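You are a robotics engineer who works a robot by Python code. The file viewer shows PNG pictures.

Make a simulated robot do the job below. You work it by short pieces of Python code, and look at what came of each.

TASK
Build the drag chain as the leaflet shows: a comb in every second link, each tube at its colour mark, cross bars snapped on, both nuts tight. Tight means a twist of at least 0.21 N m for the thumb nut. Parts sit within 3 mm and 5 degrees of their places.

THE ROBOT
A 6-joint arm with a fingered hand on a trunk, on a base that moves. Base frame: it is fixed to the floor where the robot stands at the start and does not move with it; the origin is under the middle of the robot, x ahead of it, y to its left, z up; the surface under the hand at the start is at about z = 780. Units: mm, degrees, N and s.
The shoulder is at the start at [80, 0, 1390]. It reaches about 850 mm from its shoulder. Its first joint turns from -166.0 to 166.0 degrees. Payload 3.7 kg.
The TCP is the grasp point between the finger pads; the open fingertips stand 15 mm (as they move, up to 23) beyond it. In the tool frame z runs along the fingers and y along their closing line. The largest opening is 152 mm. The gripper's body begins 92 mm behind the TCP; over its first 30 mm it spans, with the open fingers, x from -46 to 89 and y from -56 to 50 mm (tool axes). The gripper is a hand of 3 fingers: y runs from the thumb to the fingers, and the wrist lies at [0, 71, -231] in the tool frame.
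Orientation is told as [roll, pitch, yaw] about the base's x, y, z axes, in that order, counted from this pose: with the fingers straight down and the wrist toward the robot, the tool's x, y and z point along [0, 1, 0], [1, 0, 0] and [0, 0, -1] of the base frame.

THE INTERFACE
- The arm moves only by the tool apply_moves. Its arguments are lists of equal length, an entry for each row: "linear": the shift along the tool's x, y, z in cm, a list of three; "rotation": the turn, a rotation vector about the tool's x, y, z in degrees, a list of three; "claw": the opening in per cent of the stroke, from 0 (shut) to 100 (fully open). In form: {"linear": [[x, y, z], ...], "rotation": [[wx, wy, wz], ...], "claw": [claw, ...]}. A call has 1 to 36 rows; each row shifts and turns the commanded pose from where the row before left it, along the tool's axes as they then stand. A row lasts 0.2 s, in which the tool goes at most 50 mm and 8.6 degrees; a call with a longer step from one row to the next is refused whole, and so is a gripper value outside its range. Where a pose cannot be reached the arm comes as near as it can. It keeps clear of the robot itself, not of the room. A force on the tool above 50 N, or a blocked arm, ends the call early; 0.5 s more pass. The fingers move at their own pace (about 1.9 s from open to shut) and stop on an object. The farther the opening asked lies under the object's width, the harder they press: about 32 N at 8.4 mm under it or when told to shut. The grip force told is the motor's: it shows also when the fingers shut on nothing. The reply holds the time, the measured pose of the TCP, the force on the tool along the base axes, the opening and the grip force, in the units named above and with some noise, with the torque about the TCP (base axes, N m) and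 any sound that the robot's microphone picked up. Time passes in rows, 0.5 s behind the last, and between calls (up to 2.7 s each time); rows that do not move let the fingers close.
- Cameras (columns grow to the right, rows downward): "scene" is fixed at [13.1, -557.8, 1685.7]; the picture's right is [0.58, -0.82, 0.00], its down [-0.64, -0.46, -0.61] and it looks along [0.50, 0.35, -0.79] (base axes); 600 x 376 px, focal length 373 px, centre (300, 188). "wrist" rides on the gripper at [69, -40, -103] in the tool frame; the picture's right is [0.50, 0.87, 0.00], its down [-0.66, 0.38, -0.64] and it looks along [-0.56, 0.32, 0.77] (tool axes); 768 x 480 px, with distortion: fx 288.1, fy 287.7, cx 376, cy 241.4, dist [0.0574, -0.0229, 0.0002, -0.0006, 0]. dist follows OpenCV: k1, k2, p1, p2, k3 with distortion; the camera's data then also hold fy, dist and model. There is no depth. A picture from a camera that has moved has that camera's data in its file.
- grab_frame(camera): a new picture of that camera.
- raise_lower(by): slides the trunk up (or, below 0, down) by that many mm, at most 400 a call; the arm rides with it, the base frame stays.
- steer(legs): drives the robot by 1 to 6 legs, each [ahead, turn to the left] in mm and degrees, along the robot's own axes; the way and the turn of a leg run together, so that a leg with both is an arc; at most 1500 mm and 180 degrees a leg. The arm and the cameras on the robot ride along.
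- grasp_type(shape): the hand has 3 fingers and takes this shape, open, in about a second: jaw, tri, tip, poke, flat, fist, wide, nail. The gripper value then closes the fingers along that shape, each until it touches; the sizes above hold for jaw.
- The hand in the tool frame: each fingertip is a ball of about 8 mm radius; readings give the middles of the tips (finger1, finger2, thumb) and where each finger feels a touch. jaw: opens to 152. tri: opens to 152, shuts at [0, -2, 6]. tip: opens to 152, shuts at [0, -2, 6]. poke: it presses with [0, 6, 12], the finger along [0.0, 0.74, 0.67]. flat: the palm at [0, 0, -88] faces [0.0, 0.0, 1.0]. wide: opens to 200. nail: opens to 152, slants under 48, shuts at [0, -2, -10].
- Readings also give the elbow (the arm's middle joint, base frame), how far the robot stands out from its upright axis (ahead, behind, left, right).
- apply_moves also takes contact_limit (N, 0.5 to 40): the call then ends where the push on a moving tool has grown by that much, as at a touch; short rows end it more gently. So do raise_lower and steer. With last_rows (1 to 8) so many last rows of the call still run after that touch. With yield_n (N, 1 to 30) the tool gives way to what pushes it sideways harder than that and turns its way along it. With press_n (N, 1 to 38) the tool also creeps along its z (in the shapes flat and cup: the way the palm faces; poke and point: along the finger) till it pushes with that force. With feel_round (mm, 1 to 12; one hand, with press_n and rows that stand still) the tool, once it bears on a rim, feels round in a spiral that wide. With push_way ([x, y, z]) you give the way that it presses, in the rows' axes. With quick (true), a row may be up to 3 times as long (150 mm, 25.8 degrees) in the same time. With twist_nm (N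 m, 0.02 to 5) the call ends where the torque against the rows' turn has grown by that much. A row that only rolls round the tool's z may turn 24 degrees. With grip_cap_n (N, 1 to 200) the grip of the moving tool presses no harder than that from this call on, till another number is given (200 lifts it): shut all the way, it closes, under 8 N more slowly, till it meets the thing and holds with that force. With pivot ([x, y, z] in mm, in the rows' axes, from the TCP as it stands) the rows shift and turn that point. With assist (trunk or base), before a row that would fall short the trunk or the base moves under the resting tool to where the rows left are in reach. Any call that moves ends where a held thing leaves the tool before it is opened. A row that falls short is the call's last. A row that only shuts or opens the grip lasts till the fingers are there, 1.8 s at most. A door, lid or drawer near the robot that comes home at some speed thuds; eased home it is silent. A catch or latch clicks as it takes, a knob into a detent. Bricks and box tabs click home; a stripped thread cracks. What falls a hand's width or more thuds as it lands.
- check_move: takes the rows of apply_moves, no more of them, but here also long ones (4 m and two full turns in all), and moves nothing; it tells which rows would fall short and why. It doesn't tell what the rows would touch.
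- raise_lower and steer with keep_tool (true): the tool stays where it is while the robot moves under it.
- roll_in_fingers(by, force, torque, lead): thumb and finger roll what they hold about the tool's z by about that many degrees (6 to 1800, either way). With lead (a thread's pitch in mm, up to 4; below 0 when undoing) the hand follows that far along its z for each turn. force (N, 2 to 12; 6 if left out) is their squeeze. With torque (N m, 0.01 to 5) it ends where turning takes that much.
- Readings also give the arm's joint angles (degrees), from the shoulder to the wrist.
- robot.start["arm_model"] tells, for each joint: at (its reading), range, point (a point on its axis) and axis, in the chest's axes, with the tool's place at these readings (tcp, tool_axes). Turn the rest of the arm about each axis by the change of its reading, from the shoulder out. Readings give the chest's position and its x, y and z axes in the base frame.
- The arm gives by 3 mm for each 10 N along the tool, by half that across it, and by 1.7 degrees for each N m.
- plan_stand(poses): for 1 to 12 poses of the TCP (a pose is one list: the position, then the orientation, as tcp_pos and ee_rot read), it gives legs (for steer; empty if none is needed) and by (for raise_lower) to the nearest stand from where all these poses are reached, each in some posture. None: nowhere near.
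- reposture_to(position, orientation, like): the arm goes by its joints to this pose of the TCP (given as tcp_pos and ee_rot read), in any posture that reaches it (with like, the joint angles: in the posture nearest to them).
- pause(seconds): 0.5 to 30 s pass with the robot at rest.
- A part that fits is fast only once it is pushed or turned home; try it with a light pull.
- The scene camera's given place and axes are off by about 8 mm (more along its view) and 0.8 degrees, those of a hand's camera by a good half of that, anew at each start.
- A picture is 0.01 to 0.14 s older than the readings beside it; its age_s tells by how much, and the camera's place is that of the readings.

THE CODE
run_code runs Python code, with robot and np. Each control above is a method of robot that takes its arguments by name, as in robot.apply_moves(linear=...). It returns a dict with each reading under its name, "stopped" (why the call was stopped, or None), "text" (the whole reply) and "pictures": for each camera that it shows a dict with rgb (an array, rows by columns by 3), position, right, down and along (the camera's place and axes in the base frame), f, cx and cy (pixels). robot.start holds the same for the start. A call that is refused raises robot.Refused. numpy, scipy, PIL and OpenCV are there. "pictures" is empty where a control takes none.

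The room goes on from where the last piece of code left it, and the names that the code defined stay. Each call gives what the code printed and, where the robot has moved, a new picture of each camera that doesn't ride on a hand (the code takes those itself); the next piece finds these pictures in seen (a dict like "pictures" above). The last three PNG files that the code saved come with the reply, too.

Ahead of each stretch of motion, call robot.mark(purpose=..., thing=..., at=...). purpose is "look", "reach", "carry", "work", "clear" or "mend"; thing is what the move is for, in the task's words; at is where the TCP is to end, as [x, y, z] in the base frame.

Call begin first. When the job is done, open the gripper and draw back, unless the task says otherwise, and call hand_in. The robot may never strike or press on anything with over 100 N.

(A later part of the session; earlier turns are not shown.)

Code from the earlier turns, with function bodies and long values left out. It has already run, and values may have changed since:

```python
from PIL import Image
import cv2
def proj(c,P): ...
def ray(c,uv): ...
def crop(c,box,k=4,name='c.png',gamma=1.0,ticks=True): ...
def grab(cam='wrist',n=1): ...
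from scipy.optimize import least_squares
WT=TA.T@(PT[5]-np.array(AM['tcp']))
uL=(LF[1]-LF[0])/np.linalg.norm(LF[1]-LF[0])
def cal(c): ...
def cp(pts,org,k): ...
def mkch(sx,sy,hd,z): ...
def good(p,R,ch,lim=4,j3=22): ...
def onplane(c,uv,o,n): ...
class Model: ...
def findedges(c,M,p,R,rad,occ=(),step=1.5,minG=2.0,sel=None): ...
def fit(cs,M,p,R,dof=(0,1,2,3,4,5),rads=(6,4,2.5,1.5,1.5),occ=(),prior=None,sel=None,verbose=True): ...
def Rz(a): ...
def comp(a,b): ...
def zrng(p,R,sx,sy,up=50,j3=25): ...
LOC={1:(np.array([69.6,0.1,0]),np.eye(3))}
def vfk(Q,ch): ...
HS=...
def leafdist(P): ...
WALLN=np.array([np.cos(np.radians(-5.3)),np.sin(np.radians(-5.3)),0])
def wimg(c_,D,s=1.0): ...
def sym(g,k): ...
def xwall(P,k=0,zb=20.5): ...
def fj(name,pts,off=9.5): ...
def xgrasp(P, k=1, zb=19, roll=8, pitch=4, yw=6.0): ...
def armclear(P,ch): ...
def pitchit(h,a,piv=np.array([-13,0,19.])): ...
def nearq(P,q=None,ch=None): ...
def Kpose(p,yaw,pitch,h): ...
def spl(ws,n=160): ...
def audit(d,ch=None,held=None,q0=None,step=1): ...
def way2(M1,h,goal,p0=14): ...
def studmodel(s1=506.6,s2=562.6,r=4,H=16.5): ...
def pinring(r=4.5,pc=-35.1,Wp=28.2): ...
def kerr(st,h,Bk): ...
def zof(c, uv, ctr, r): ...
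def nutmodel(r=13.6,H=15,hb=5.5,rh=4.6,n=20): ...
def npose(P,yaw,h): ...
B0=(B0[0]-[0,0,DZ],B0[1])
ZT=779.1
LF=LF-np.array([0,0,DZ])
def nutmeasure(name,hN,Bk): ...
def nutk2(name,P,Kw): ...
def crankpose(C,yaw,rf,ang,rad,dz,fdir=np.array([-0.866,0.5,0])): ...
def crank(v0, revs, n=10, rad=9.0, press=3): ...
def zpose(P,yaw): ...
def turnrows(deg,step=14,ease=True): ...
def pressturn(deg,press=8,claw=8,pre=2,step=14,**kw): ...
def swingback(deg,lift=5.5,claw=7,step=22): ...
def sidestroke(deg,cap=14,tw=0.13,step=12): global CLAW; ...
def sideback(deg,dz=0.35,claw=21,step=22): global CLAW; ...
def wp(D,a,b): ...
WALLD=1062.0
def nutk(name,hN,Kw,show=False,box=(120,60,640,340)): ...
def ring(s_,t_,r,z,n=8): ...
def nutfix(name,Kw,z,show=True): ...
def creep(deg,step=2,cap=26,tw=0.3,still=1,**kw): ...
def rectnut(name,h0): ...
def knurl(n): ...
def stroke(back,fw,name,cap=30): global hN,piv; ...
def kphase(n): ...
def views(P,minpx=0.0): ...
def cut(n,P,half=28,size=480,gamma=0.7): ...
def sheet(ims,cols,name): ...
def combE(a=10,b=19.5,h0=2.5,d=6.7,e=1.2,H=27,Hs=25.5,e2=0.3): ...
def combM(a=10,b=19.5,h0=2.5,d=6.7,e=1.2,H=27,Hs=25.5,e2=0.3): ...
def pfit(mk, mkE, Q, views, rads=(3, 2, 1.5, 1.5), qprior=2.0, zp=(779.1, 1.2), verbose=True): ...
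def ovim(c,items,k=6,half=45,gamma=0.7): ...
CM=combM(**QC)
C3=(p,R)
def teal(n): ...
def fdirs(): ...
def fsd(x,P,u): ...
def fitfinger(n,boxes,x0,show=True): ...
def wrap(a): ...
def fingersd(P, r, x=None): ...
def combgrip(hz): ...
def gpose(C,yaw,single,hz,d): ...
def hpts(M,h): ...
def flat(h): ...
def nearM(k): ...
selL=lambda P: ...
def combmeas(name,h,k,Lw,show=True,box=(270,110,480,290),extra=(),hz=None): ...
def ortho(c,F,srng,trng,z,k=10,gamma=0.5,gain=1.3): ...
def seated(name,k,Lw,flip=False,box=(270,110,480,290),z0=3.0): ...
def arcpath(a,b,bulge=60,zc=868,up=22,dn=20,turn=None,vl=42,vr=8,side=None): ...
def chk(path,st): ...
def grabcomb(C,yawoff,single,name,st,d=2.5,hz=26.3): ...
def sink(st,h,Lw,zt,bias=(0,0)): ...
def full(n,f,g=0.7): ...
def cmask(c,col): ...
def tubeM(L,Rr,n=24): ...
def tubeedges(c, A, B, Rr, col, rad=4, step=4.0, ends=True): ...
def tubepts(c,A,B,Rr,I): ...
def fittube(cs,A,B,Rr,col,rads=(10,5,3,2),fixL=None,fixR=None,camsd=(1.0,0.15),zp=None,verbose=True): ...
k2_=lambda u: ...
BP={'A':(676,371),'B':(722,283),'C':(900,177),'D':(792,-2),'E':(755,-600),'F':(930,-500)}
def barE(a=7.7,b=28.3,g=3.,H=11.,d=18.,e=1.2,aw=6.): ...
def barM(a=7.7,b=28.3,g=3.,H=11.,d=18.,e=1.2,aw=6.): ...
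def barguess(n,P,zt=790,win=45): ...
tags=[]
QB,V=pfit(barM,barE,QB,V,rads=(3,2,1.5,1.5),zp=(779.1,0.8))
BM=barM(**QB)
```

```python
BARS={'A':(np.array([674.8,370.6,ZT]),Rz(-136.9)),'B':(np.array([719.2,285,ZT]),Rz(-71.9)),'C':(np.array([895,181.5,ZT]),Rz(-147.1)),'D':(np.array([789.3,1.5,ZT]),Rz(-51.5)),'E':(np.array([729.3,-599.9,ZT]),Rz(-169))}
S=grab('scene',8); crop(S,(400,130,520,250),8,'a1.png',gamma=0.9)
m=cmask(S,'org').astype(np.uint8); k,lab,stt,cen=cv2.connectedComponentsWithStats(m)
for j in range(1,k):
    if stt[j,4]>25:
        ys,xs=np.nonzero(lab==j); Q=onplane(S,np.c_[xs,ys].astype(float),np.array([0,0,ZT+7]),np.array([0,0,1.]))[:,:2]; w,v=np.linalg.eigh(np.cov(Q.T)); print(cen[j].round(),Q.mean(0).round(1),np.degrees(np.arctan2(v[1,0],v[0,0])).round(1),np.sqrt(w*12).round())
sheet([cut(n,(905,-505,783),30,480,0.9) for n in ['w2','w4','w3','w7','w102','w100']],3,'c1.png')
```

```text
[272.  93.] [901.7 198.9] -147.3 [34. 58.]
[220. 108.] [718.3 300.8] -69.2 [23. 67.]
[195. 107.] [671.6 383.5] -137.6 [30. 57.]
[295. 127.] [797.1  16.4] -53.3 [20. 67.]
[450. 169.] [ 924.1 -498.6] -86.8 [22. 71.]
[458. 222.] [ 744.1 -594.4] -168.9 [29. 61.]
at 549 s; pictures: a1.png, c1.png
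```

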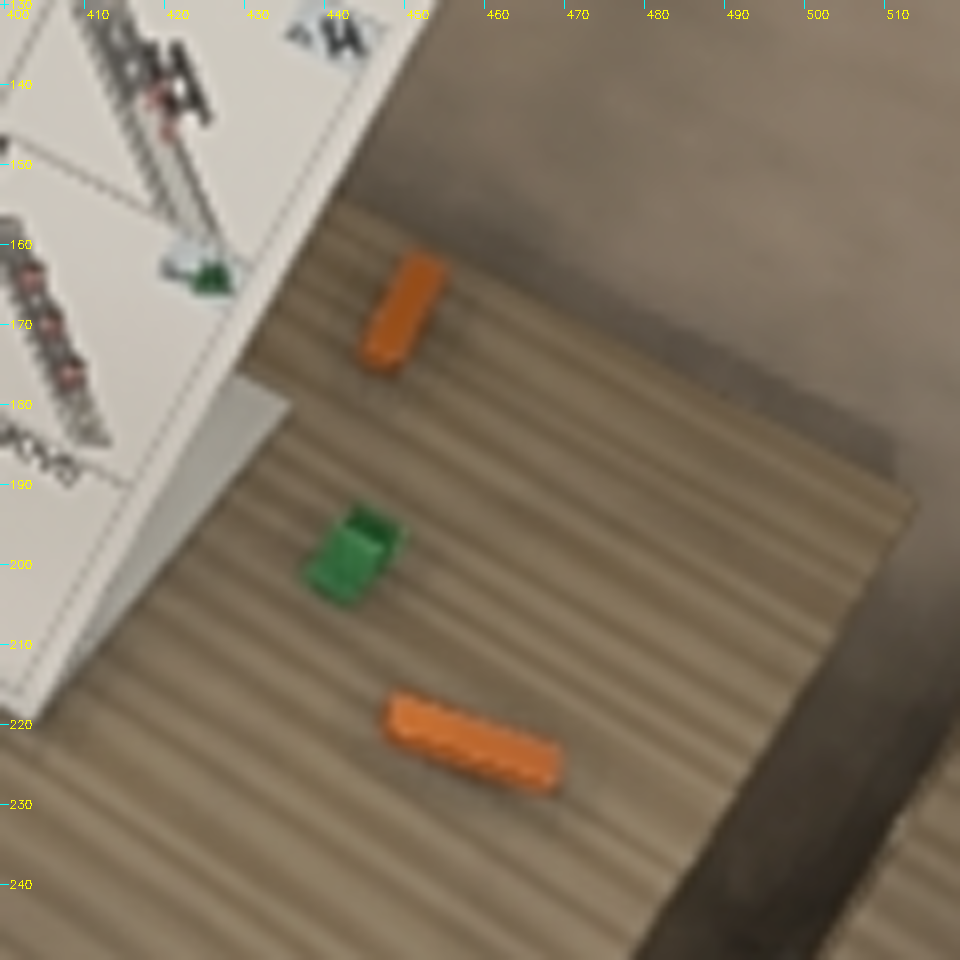

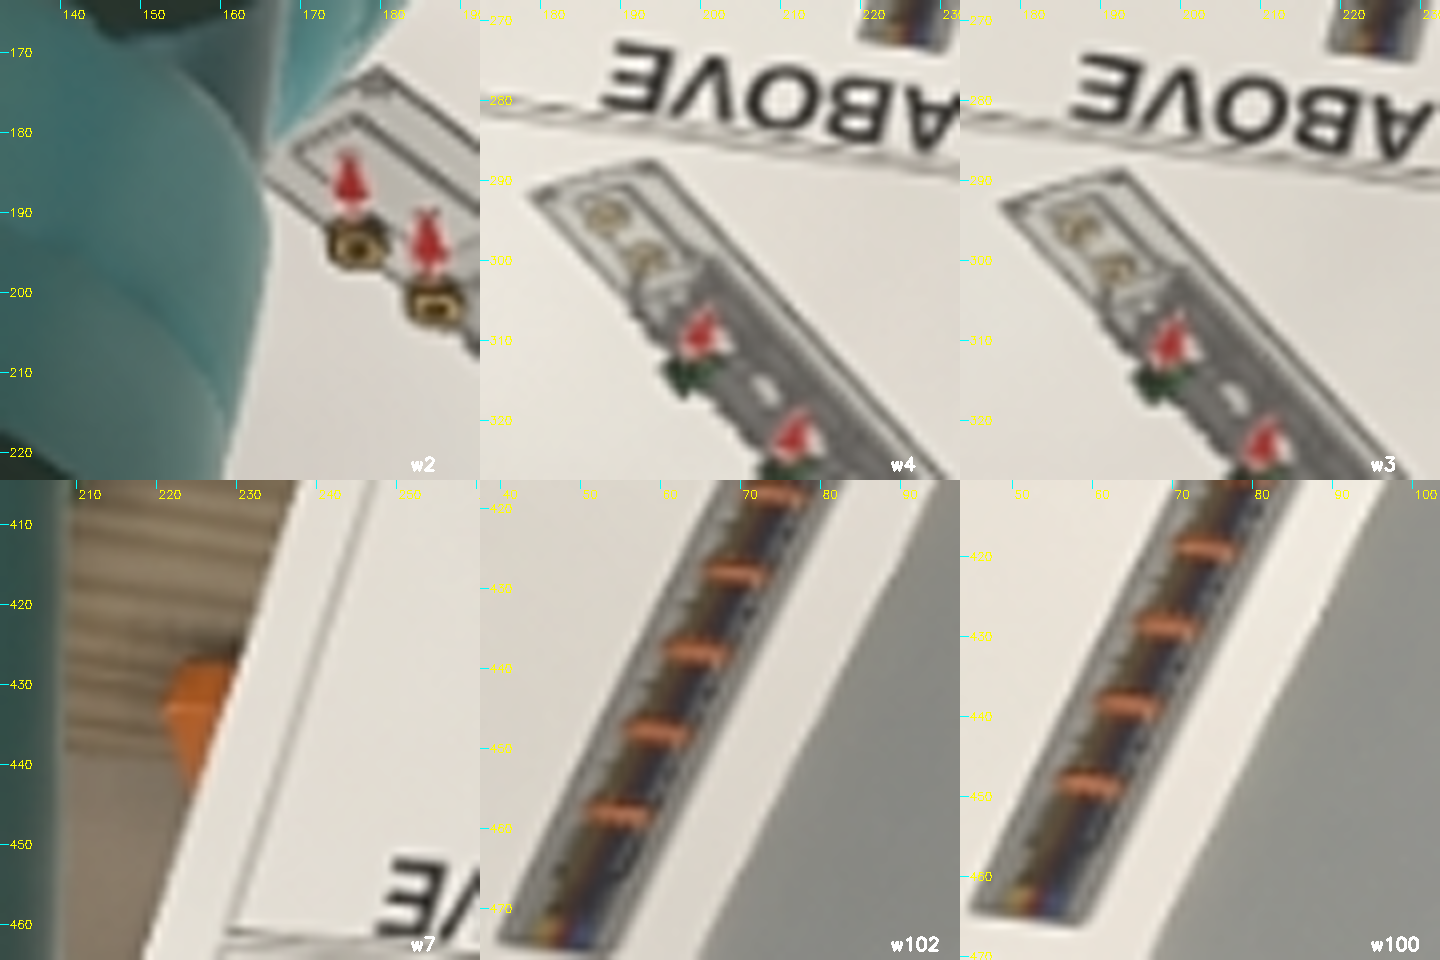

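```python
BARS['F']=(np.array([909,-506,ZT]),Rz(-88))
print(HS.round(0)); print(WALLD,WALLN,WT)
print({k:(np.array(globals()[k]).round(0).tolist() if not callable(globals()[k]) else '') for k in ['LF']})
print(robot.start['arm_model'])
```

```text
[[  28.   16.    6.   12.]
 [ -28.   16.    6.   12.]
 [   0.  -32.    6.   12.]
 [  52.   30.  -48.   16.]
 [ -52.   30.  -48.   16.]
 [   0.  -60.  -48.   16.]
 [  75.  -43. -105.   32.]
 [   0.    0. -120.   55.]
 [   0.   30. -170.   55.]
 [   0.   71. -231.   60.]]
1062.0 [ 0.9957247  -0.09237059  0.        ] [  -0.05118672   70.73890836 -230.64211286]
{'LF': [[850.0, -76.0, 1044.0], [815.0, -498.0, 1044.0], [666.0, -485.0, 777.0], [701.0, -64.0, 777.0]]}
{'at': [-36.9, 78.19, 0.0, 2.29, 24.68, -112.5, 39.85], 'range': [[-164.0, 164.0], [-66.0, 124.0], [0.0, 0.0], [2.0, 147.0], [-164.0, 164.0], [-115.0, 55.0], [-172.0, 172.0]], 'point': [[79.9, -0.2, 98.3], [79.9, -0.2, 0.1], [160.1, 60.0, -20.9], [352.8, 204.7, -35.4], [414.3, 250.8, -83.8], [554.6, 356.2, -113.2], [509.5, 356.1, -166.8]], 'axis': [[0.0, 0.0001, -1.0], [0.6004, -0.7997, -0.0001], [0.0, 0.0, 0.0], [0.6004, -0.7997, -0.0001], [0.7887, 0.5922, -0.1652], [0.4904, -0.768, -0.4119], [-0.6443, -0.0013, -0.7647]], 'slides': [False, False, False, False, False, False, False], 'tcp': [483.4, 355.9, -343.7], 'tool_axes': [[-0.0004, 1.0, -0.0014], [1.0, 0.0004, -0.002], [-0.002, -0.0014, -1.0]]}
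at 549 s; pictures: none, as the robot has not moved
```

```python
LB0=LF[0]; LBu=uL; foot=np.array([885,-79,777.]); LBv=(foot-LB0)/np.linalg.norm(foot-LB0)
_leaf1=leafdist if '_leaf1' not in globals() else _leaf1
def leafdist(P):
    d=P-LB0; a=np.clip(d@LBu,0,423); b=np.clip(d@LBv,0,270)
    return np.minimum(_leaf1(P),np.linalg.norm(d-a[...,None]*LBu-b[...,None]*LBv,axis=-1))
def clr(P,ch,lim=3,j3=22):
    best=None
    for q in good(*P,ch,lim,j3):
        p,R,el=vfk(q[None],ch); w=p[0]+R[0]@WT; f=np.linspace(0,1,12)[:,None]; pts=p[0]+HS[:,:3]@R[0].T
        v=(round(float(leafdist(w+(el[0]-w)*f).min()-55)),round(float((leafdist(pts)-HS[:,3]).min())),round(float((WALLD-pts@WALLN-HS[:,3]).min())),'R' if q[6]>0 else 'L',int(q[6]))
        best=v
    return best
F_=BARS['F']
for sx,sy in [(330,-330),(380,-300),(400,-270),(400,-350),(360,-420)]:
    print('S',sx,sy)
    for nm,C,hz,y0 in (('F',F_,16,-88),('E',BARS['E'],16,-169),('C3',C3,26,-10.3)):
        for k in range(6):
            y=wrap(y0+60*k); P=zpose(C[0]+[0,0,hz],y); z=zrng(*P,sx,sy)
            if z[0]!='-':
                zz=[int(v) for v in z[1:].split('-')]; cl=clr(P,mkch(sx,sy,0,min(zz[1],1330)) if zz[0]<=1330 else mkch(sx,sy,0,zz[0]))
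                if cl and min(cl[:3])>-15: print('   ',nm,round(y),z,cl)
    for nm,P0 in (('L2',comp(B0,LOC[2])[0]+[0,0,49]),('T-place',comp(B0,(np.array([228.,0,50]),np.eye(3)))[0]),('red',np.array([543,-9,805.])),('blue',np.array([639.5,-19.5,805.])),('L6',comp(B0,LOC[6])[0]+[0,0,49]),('L5',comp(B0,LOC[5])[0]+[0,0,49])):
        print('   ',nm,[(round(wrap(-6.3+60*k)),zrng(*zpose(P0,-6.3+60*k),sx,sy)) for k in range(6) if zrng(*zpose(P0,-6.3+60*k),sx,sy)[0]!='-'])
```

```text
S 330 -330
    E -169 R1180-1440 (119, 51, 186, 'R', 124)
    E -109 R1320-1350 (131, 51, 165, 'R', 67)
    E 71 L1210-1400 (4, -1, 204, 'L', -95)
    E 131 L1180-1460 (63, 45, 221, 'L', -160)
    C3 170 R1180-1450 (32, -13, 154, 'R', 161)
    C3 -130 R1200-1390 (58, 0, 112, 'R', 96)
    L2 [(-6, 'R1320-1390'), (174, 'L1270-1420'), (-126, 'L1180-1480'), (-66, 'R1180-1470')]
    T-place [(-6, 'R1400-1480'), (174, 'L1330-1480'), (-126, 'L1200-1480'), (-66, 'R1220-1480')]
    red [(-6, 'R1430-1460'), (114, 'L1440-1460'), (174, 'L1250-1480'), (-66, 'R1240-1480')]
    blue [(114, 'L1380-1410'), (174, 'L1190-1480'), (-126, 'R1390-1480'), (-66, 'R1240-1470')]
    L6 [(174, 'L1360-1480'), (-126, 'L1330-1480'), (-66, 'R1310-1480')]
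    L5 [(-6, 'R1460-1480'), (174, 'L1360-1480'), (-126, 'L1270-1480'), (-66, 'R1270-1480')]
S 380 -300
    E -169 R1180-1450 (118, 51, 186, 'R', 119)
    E -109 R1350-1370 (127, 51, 165, 'R', 61)
    E 71 L1210-1440 (4, -1, 204, 'L', -103)
    E 131 L1380-1480 (63, 45, 221, 'L', -167)
    C3 170 R1180-1480 (32, -13, 154, 'R', 154)
    C3 -130 R1250-1420 (57, 0, 112, 'R', 93)
    L2 [(-6, 'R1340-1450'), (174, 'L1320-1460'), (-126, 'L1180-1480'), (-66, 'R1180-1480')]
    T-place [(-6, 'R1400-1480'), (174, 'L1370-1480'), (-126, 'L1230-1480'), (-66, 'R1230-1480')]
    red [(-6, 'R1440-1480'), (114, 'L1470-1480'), (174, 'L1290-1480'), (-126, 'L1450-1480'), (-66, 'R1250-1480')]
    blue [(-6, 'R1450-1460'), (114, 'L1420-1470'), (174, 'L1230-1480'), (-126, 'R1480-1480'), (-66, 'R1270-1480')]
    L6 [(-6, 'R1460-1480'), (174, 'L1410-1480'), (-126, 'L1360-1480'), (-66, 'R1350-1480')]
    L5 [(-6, 'R1440-1480'), (174, 'L1410-1480'), (-126, 'L1310-1480'), (-66, 'R1300-1480')]
S 400 -270
    E -169 R1180-1440 (116, 51, 186, 'R', 114)
    E -109 R1350-1360 (124, 51, 165, 'R', 55)
    E 71 L1190-1430 (4, -1, 204, 'L', -107)
    C3 170 R1180-1480 (32, -13, 154, 'R', 149)
    C3 -130 R1270-1410 (55, 0, 112, 'R', 89)
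    L2 [(-6, 'R1360-1480'), (174, 'L1350-1480'), (-126, 'L1200-1480'), (-66, 'R1200-1480')]
    T-place [(-6, 'R1400-1480'), (174, 'L1400-1480'), (-126, 'L1240-1480'), (-66, 'R1240-1480')]
    red [(-6, 'R1460-1480'), (174, 'L1300-1480'), (-126, 'L1410-1480'), (-66, 'R1260-1480')]
    blue [(-6, 'R1470-1480'), (114, 'L1440-1480'), (174, 'L1250-1480'), (-126, 'R1440-1480'), (-66, 'R1290-1480')]
    L6 [(-6, 'R1460-1480'), (174, 'L1440-1480'), (-126, 'L1370-1480'), (-66, 'R1370-1480')]
    L5 [(-6, 'R1440-1480'), (174, 'L1430-1480'), (-126, 'L1330-1480'), (-66, 'R1330-1480')]
S 400 -350
    E -169 R1190-1480 (119, 51, 186, 'R', 124)
    E -109 R1380-1430 (128, 51, 165, 'R', 64)
    E 71 L1260-1480 (4, -1, 204, 'L', -102)
    E 131 L1260-1480 (63, 45, 221, 'L', -164)
    C3 170 R1190-1480 (32, -13, 154, 'R', 160)
    C3 -130 R1270-1470 (58, 0, 112, 'R', 100)
    L2 [(-6, 'R1290-1390'), (174, 'L1290-1390'), (-126, 'L1180-1470'), (-66, 'R1180-1470')]
    T-place [(-6, 'R1360-1480'), (174, 'L1360-1480'), (-126, 'L1210-1480'), (-66, 'R1200-1480')]
    red [(-6, 'R1410-1480'), (114, 'L1460-1460'), (174, 'L1300-1480'), (-126, 'L1240-1480'), (-66, 'R1220-1480')]
    blue [(-6, 'R1420-1440'), (114, 'L1420-1440'), (174, 'L1230-1480'), (-66, 'R1230-1480')]
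    L6 [(-6, 'R1430-1480'), (174, 'L1430-1480'), (-126, 'L1330-1480'), (-66, 'R1330-1480')]
    L5 [(-6, 'R1410-1480'), (174, 'L1420-1480'), (-126, 'L1250-1480'), (-66, 'R1250-1480')]
S 360 -420
    F -88 R1200-1210 (-6, 22, 9, 'R', 74)
    E -169 R1180-1480 (119, 51, 186, 'R', 135)
    E -109 R1350-1450 (134, 51, 165, 'R', 79)
    E 71 L1300-1470 (4, -1, 204, 'L', -93)
    E 131 L1180-1480 (63, 45, 221, 'L', -150)
    C3 -130 R1220-1470 (58, 0, 112, 'R', 108)
    L2 [(-6, 'R1180-1220'), (174, 'L1180-1250'), (-126, 'L1180-1380'), (-66, 'R1180-1370')]
    T-place [(-6, 'R1310-1410'), (174, 'L1290-1420'), (-126, 'L1180-1480'), (-66, 'R1180-1480')]
    red [(-6, 'R1360-1400'), (174, 'L1240-1450'), (-126, 'L1250-1480'), (-66, 'R1180-1480')]
    blue [(174, 'L1180-1420'), (-66, 'R1180-1430')]
    L6 [(-6, 'R1430-1480'), (174, 'L1390-1480'), (-126, 'L1250-1480'), (-66, 'R1260-1480')]
    L5 [(-6, 'R1400-1480'), (174, 'L1370-1480'), (-126, 'L1230-1480'), (-66, 'R1230-1480')]
at 549 s; pictures: none, as the robot has not moved
```

```python
for sx,sy in [(430,-330),(430,-300),(410,-335),(380,-345),(300,-420),(260,-480),(200,-600)]:
    out=[]
    for k in range(6):
        y=wrap(-88+60*k); P=zpose(F_[0]+[0,0,16],y); P2=(P[0]+[0,0,40],P[1])
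        for z in range(1180,1481,20):
            ch=mkch(sx,sy,-6,z); cl=clr(P,ch,2,15)
            if cl and min(cl[:3])>-25: out.append((round(y),z,cl,'up' if good(*P2,ch,1,15) else '--'))
    print((sx,sy)); [print('   ',o_) for o_ in out]
full('w20','a1.png'); full('w210','a2.png')
```

```text
(430, -330)
    (-88, 1300, (-13, 22, 9, 'R', 57), 'up')
(430, -300)
(410, -335)
    (-88, 1260, (-22, 22, 9, 'R', 62), 'up')
    (92, 1360, (-22, -3, 46, 'L', -83), 'up')
(380, -345)
    (-88, 1180, (-23, 22, 9, 'R', 71), '--')
    (-88, 1200, (-21, 22, 9, 'R', 67), 'up')
(300, -420)
    (-148, 1180, (-19, -5, -2, 'R', 133), 'up')
    (-148, 1200, (-19, -5, -2, 'R', 131), 'up')
    (-148, 1220, (-19, -5, -2, 'R', 128), 'up')
    (-148, 1240, (-19, -5, -2, 'R', 124), 'up')
(260, -480)
(200, -600)
at 549 s; pictures: a1.png, a2.png
```

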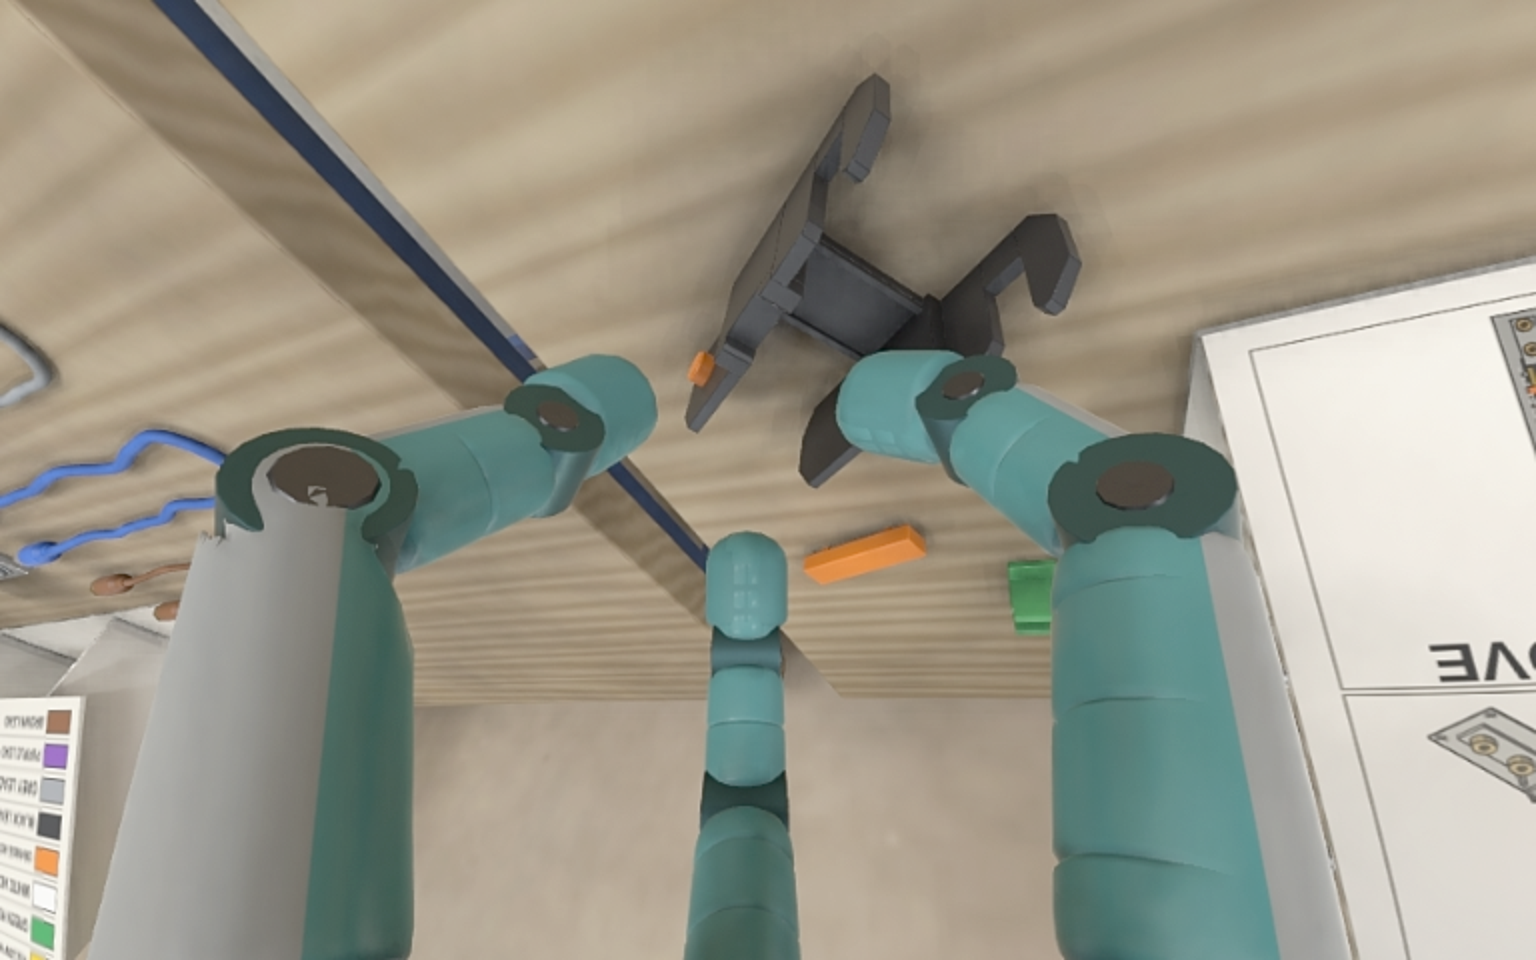

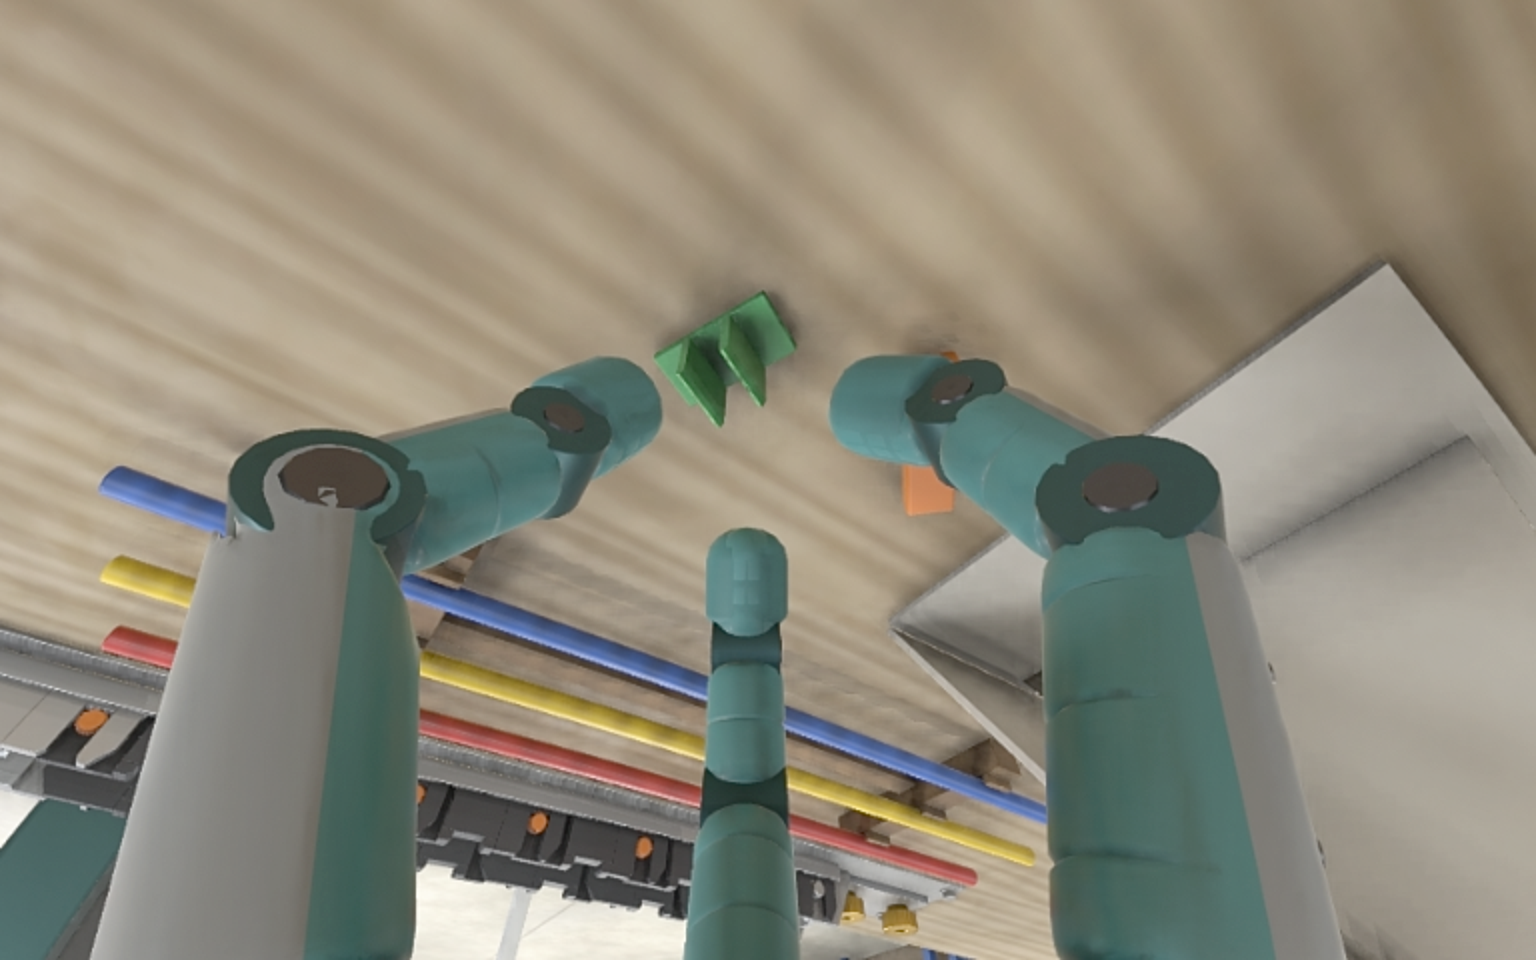

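```python
def drawleaf(n,f,c=None):
    c=c or cal(n); k=2; im=cv2.resize((255*(c['rgb']/255.)**0.8).astype(np.uint8),None,fx=k,fy=k,interpolation=cv2.INTER_CUBIC)
    def line(a,b,col):
        for u in proj(c,np.linspace(a,b,80)):
            if u[0]>-100: cv2.circle(im,(int(u[0]*k+.5),int(u[1]*k+.5)),1,col,-1)
    for i in range(4): line(LF[i],LF[(i+1)%4],(255,0,0))
    wl=lambda y,z:np.array([(WALLD-WALLN[1]*y)/WALLN[0],y,z]); line(wl(-900,779),wl(500,779),(0,0,255))
    for C,M in ((C3,CM),(BARS['E'],BM),(BARS['F'],BM)):
        for a,b in M.E: 
            for u in proj(c,np.linspace(a,b,6)@C[1].T+C[0]):
                if u[0]>-100: cv2.circle(im,(int(u[0]*k+.5),int(u[1]*k+.5)),1,(0,255,255),-1)
    Image.fromarray(im).save(f)
drawleaf('w20','a1.png'); drawleaf('w7','a2.png'); drawleaf('w4','a3.png')
```

```text
at 549 s; pictures: a1.png, a2.png, a3.png
```

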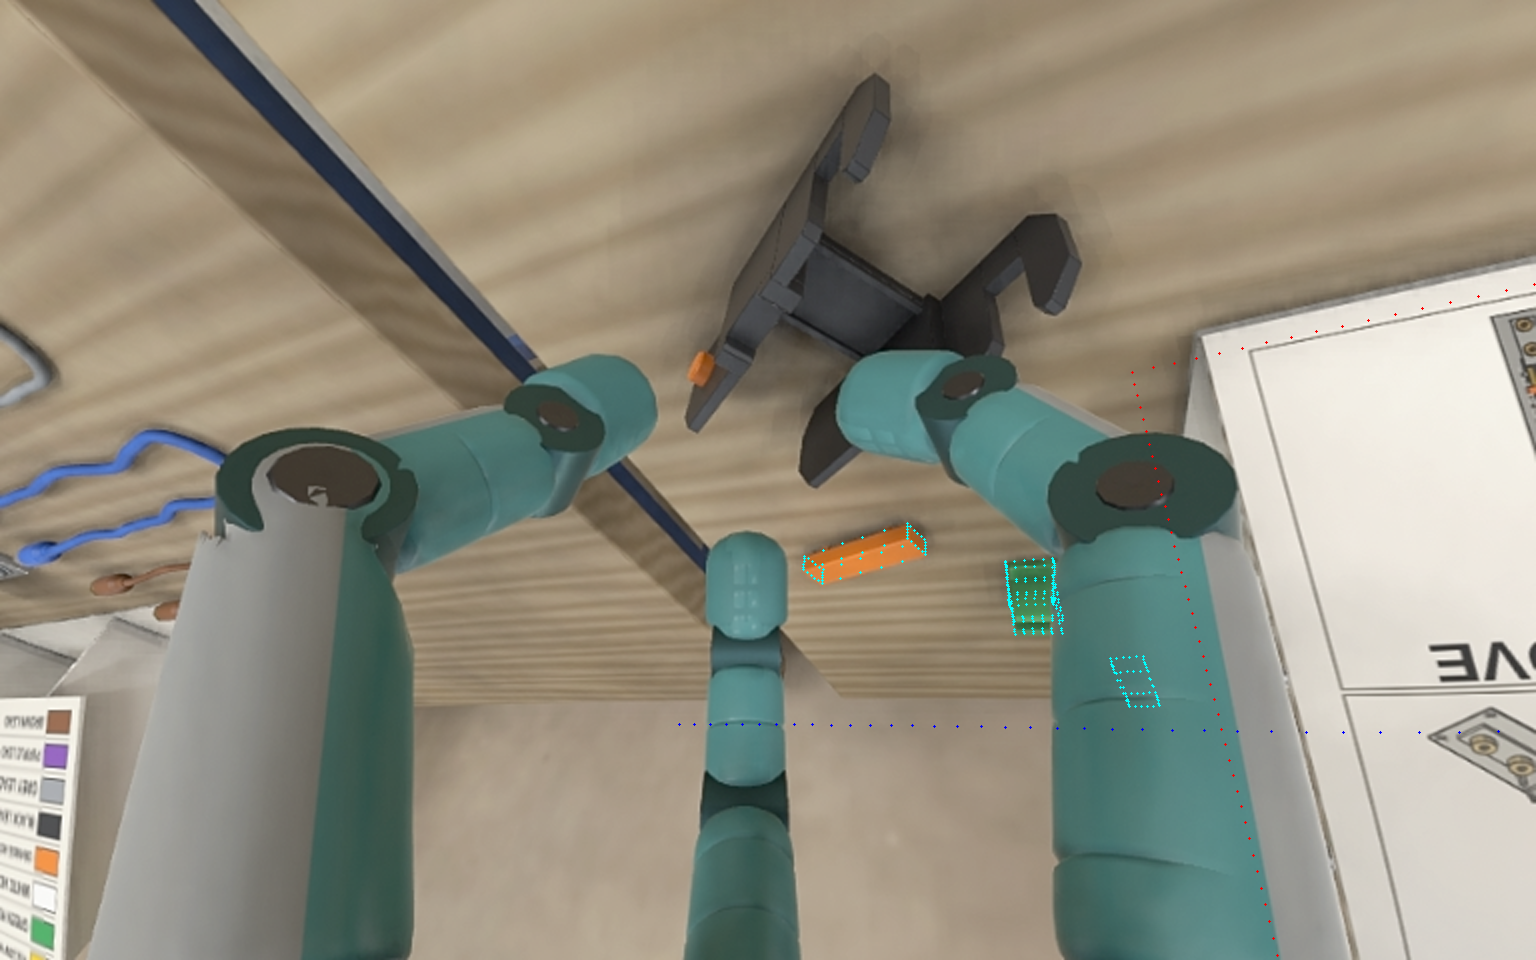

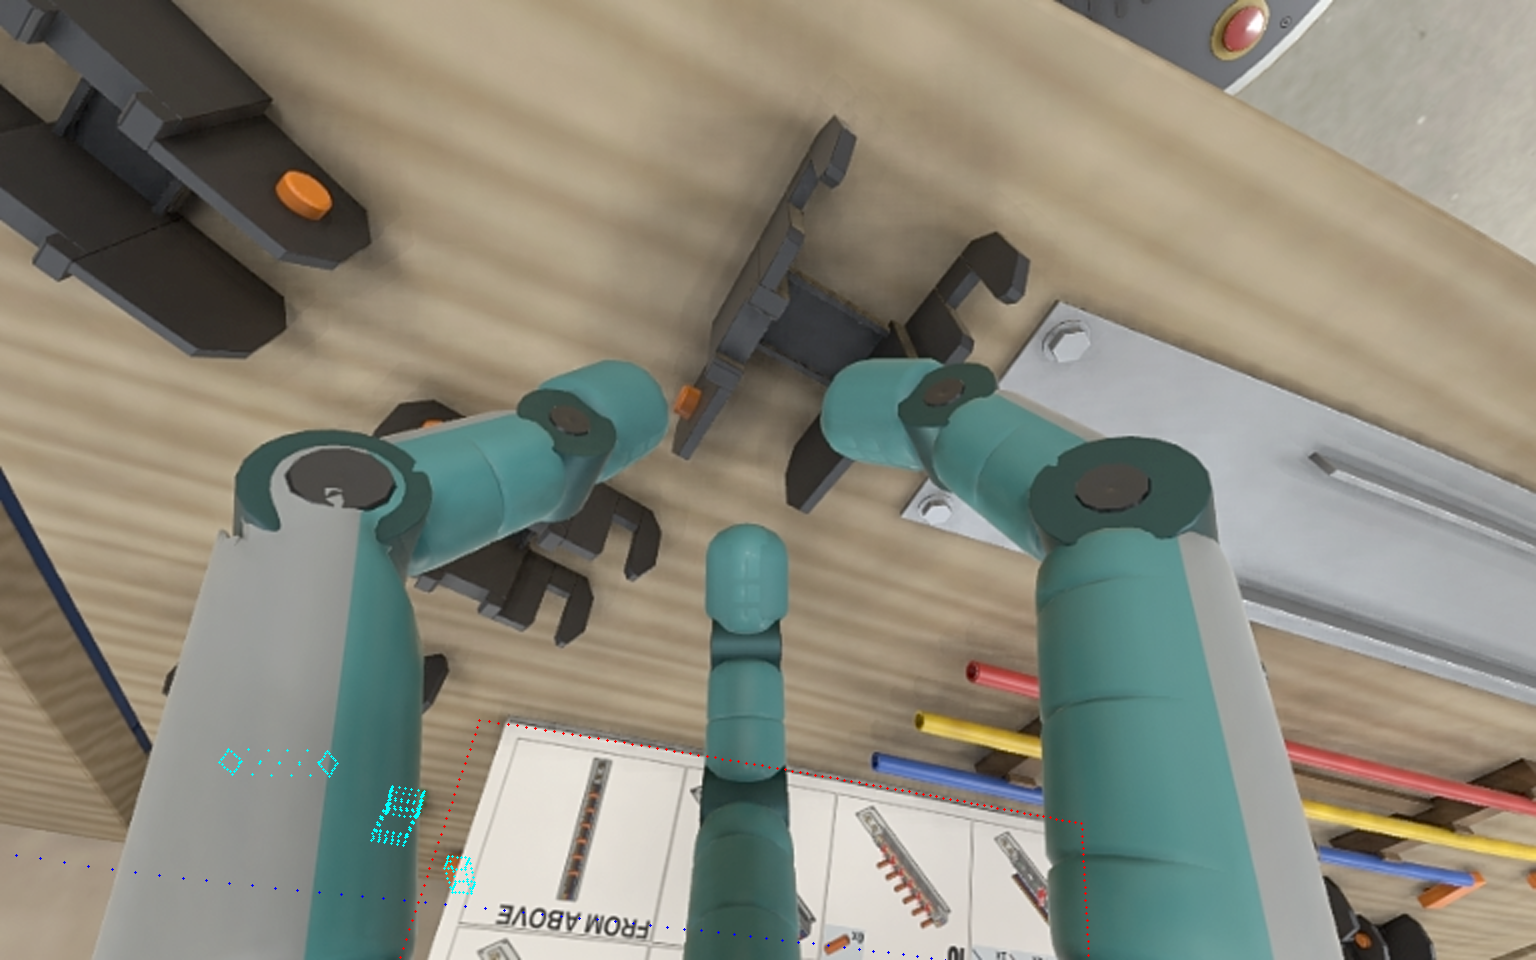

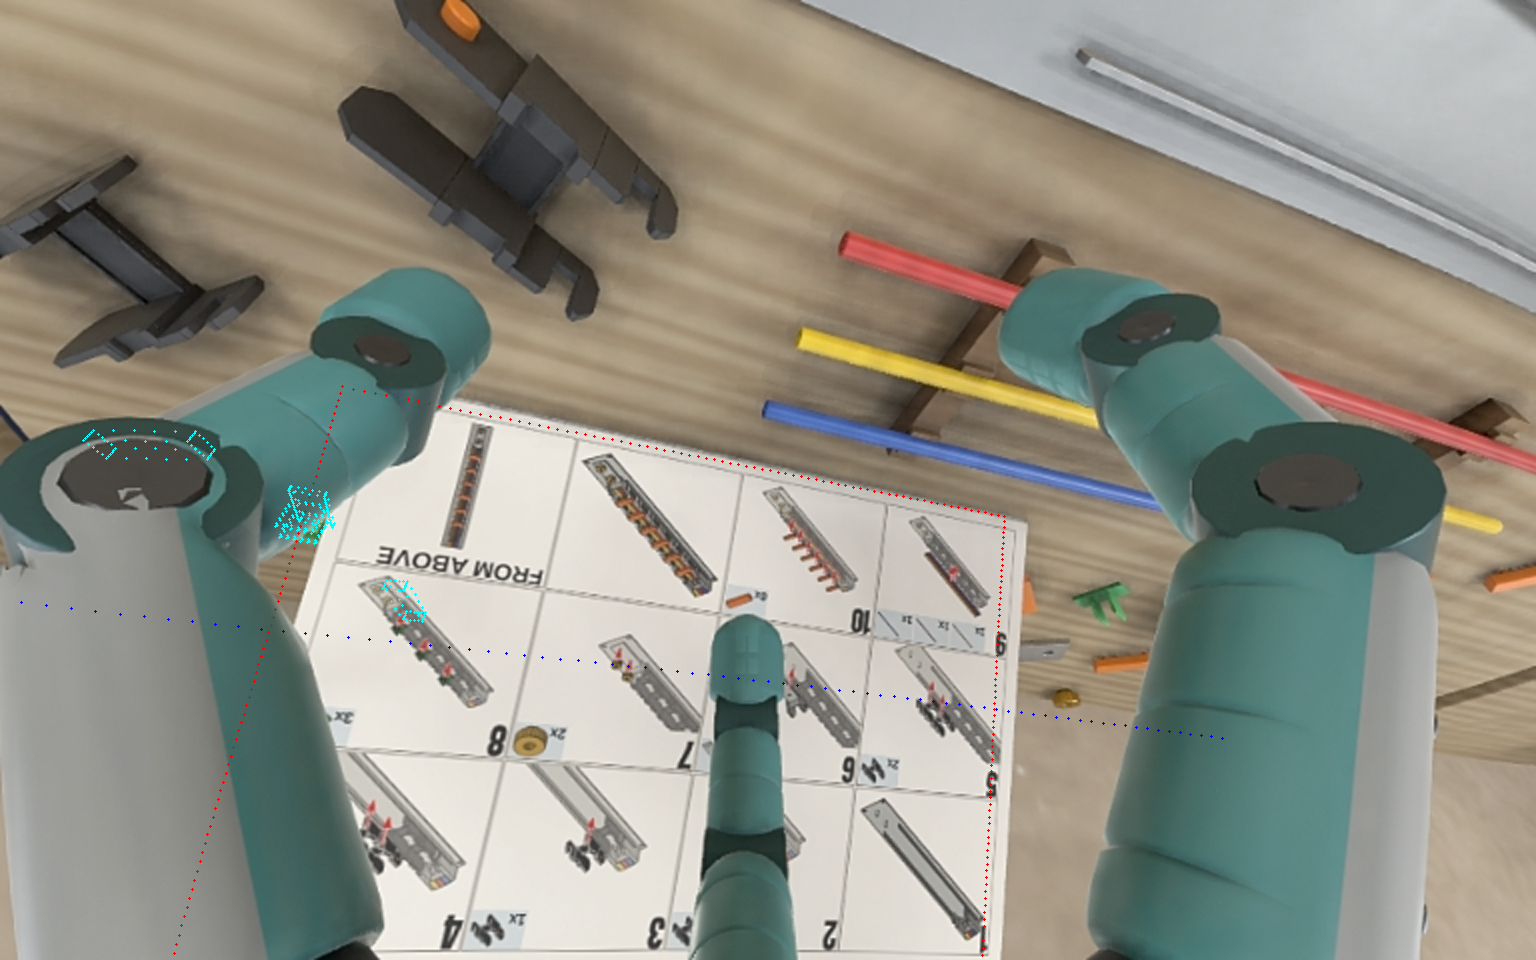

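```python
obs=[('w20','R',(1290,680)),('w20','R',(1346,955)),('w20','R',(1199,338)),('w20','B',(1199,333)),('w20','B',(1530,260)),('w7','R',(507,724)),('w7','B',(507,722)),('w7','R',(430,955)),('w7','B',(700,746)),
('w4','R',(343,505)),('w4','R',(297,620)),('w4','B',(445,402)),('w4','B',(1027,522)),('w4','L',(1027,524)),('w4','L',(1003,955)),('w64','R',(660,654)),('w64','B',(660,652)),('w64','R',(695,955)),('w64','L',(1412,636)),('w64','B',(1412,634)),('w64','L',(1480,955)),('w58','L',(1433,575)),('w58','R',(648,634))]
def lcorn(x):
    u=Rz(x[3])[:,0]; n=np.cross([0,0,1.],u); v=n*np.sin(np.radians(x[4]))+np.array([0,0,1.])*np.cos(np.radians(x[4])); bl=x[:3]; br=bl+u*x[5]; return bl,br,bl+v*306,br+v*306
def f(x):
    bl,br,tl,tr=lcorn(x); out=[]
    for n,e,uv in obs:
        c=cal(n); d=ray(c,k2_(uv))[0]; a,b={'R':(br,tr),'L':(bl,tl),'B':(bl,br)}[e]; m=np.cross(a-c['position'],b-c['position']); out.append(d@m/np.linalg.norm(m)*288)
    return np.r_[out,(x[2]-781)/2]
s=least_squares(f,[701,-45,781,-95,29,423],loss='soft_l1'); print(s.x.round(1),s.fun.round(1)); bl,br,tl,tr=lcorn(s.x); print(np.array([tl,tr,br,bl]).round())
print(onplane(cal('w210'),cp([(890,625),(1386,262),(1468,437),(1240,563)],(0,0),2),np.array([0,0,781.]),np.array([0,0,1.])).round())
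print('table back edge',onplane(cal('w20'),cp([(838,694),(1045,697)],(0,0),2),np.array([0,0,779.]),np.array([0,0,1.])).round())
print(proj(S,np.array([tl,tr,br,bl])).round(), proj(S,np.array([BARS['E'][0]+[0,0,7],BARS['D'][0]+[0,0,7]])).round())
crop(S,(280,40,540,260),5,'a1.png')
```

```text
[697.9 -50.3 781.5 -95.9  30.8 420.8] [-0.5  2.   0.8  0.9  0.7 -0.9 -0.5 -0.3  3.  -3.9 -0.1 -1.8 -0.5 -0.1
 -2.3  1.  -0.9 -0.4  0.6 -2.1  0.4 -0.2 -0.1  0.3]
[[ 854.  -66. 1044.]
 [ 811. -485. 1044.]
 [ 655. -469.  782.]
 [ 698.  -50.  782.]]
[[ 699.  -50.  781.]
 [ 886.  -69.  781.]
 [ 868. -152.  781.]
 [ 796. -144.  781.]]
table back edge [[ 924. -701.  779.]
 [ 947. -559.  779.]]
[[328.  62.]
 [460. 127.]
 [404. 223.]
 [294. 153.]] [[458. 227.]
 [297. 130.]]
at 549 s; pictures: a1.png
```

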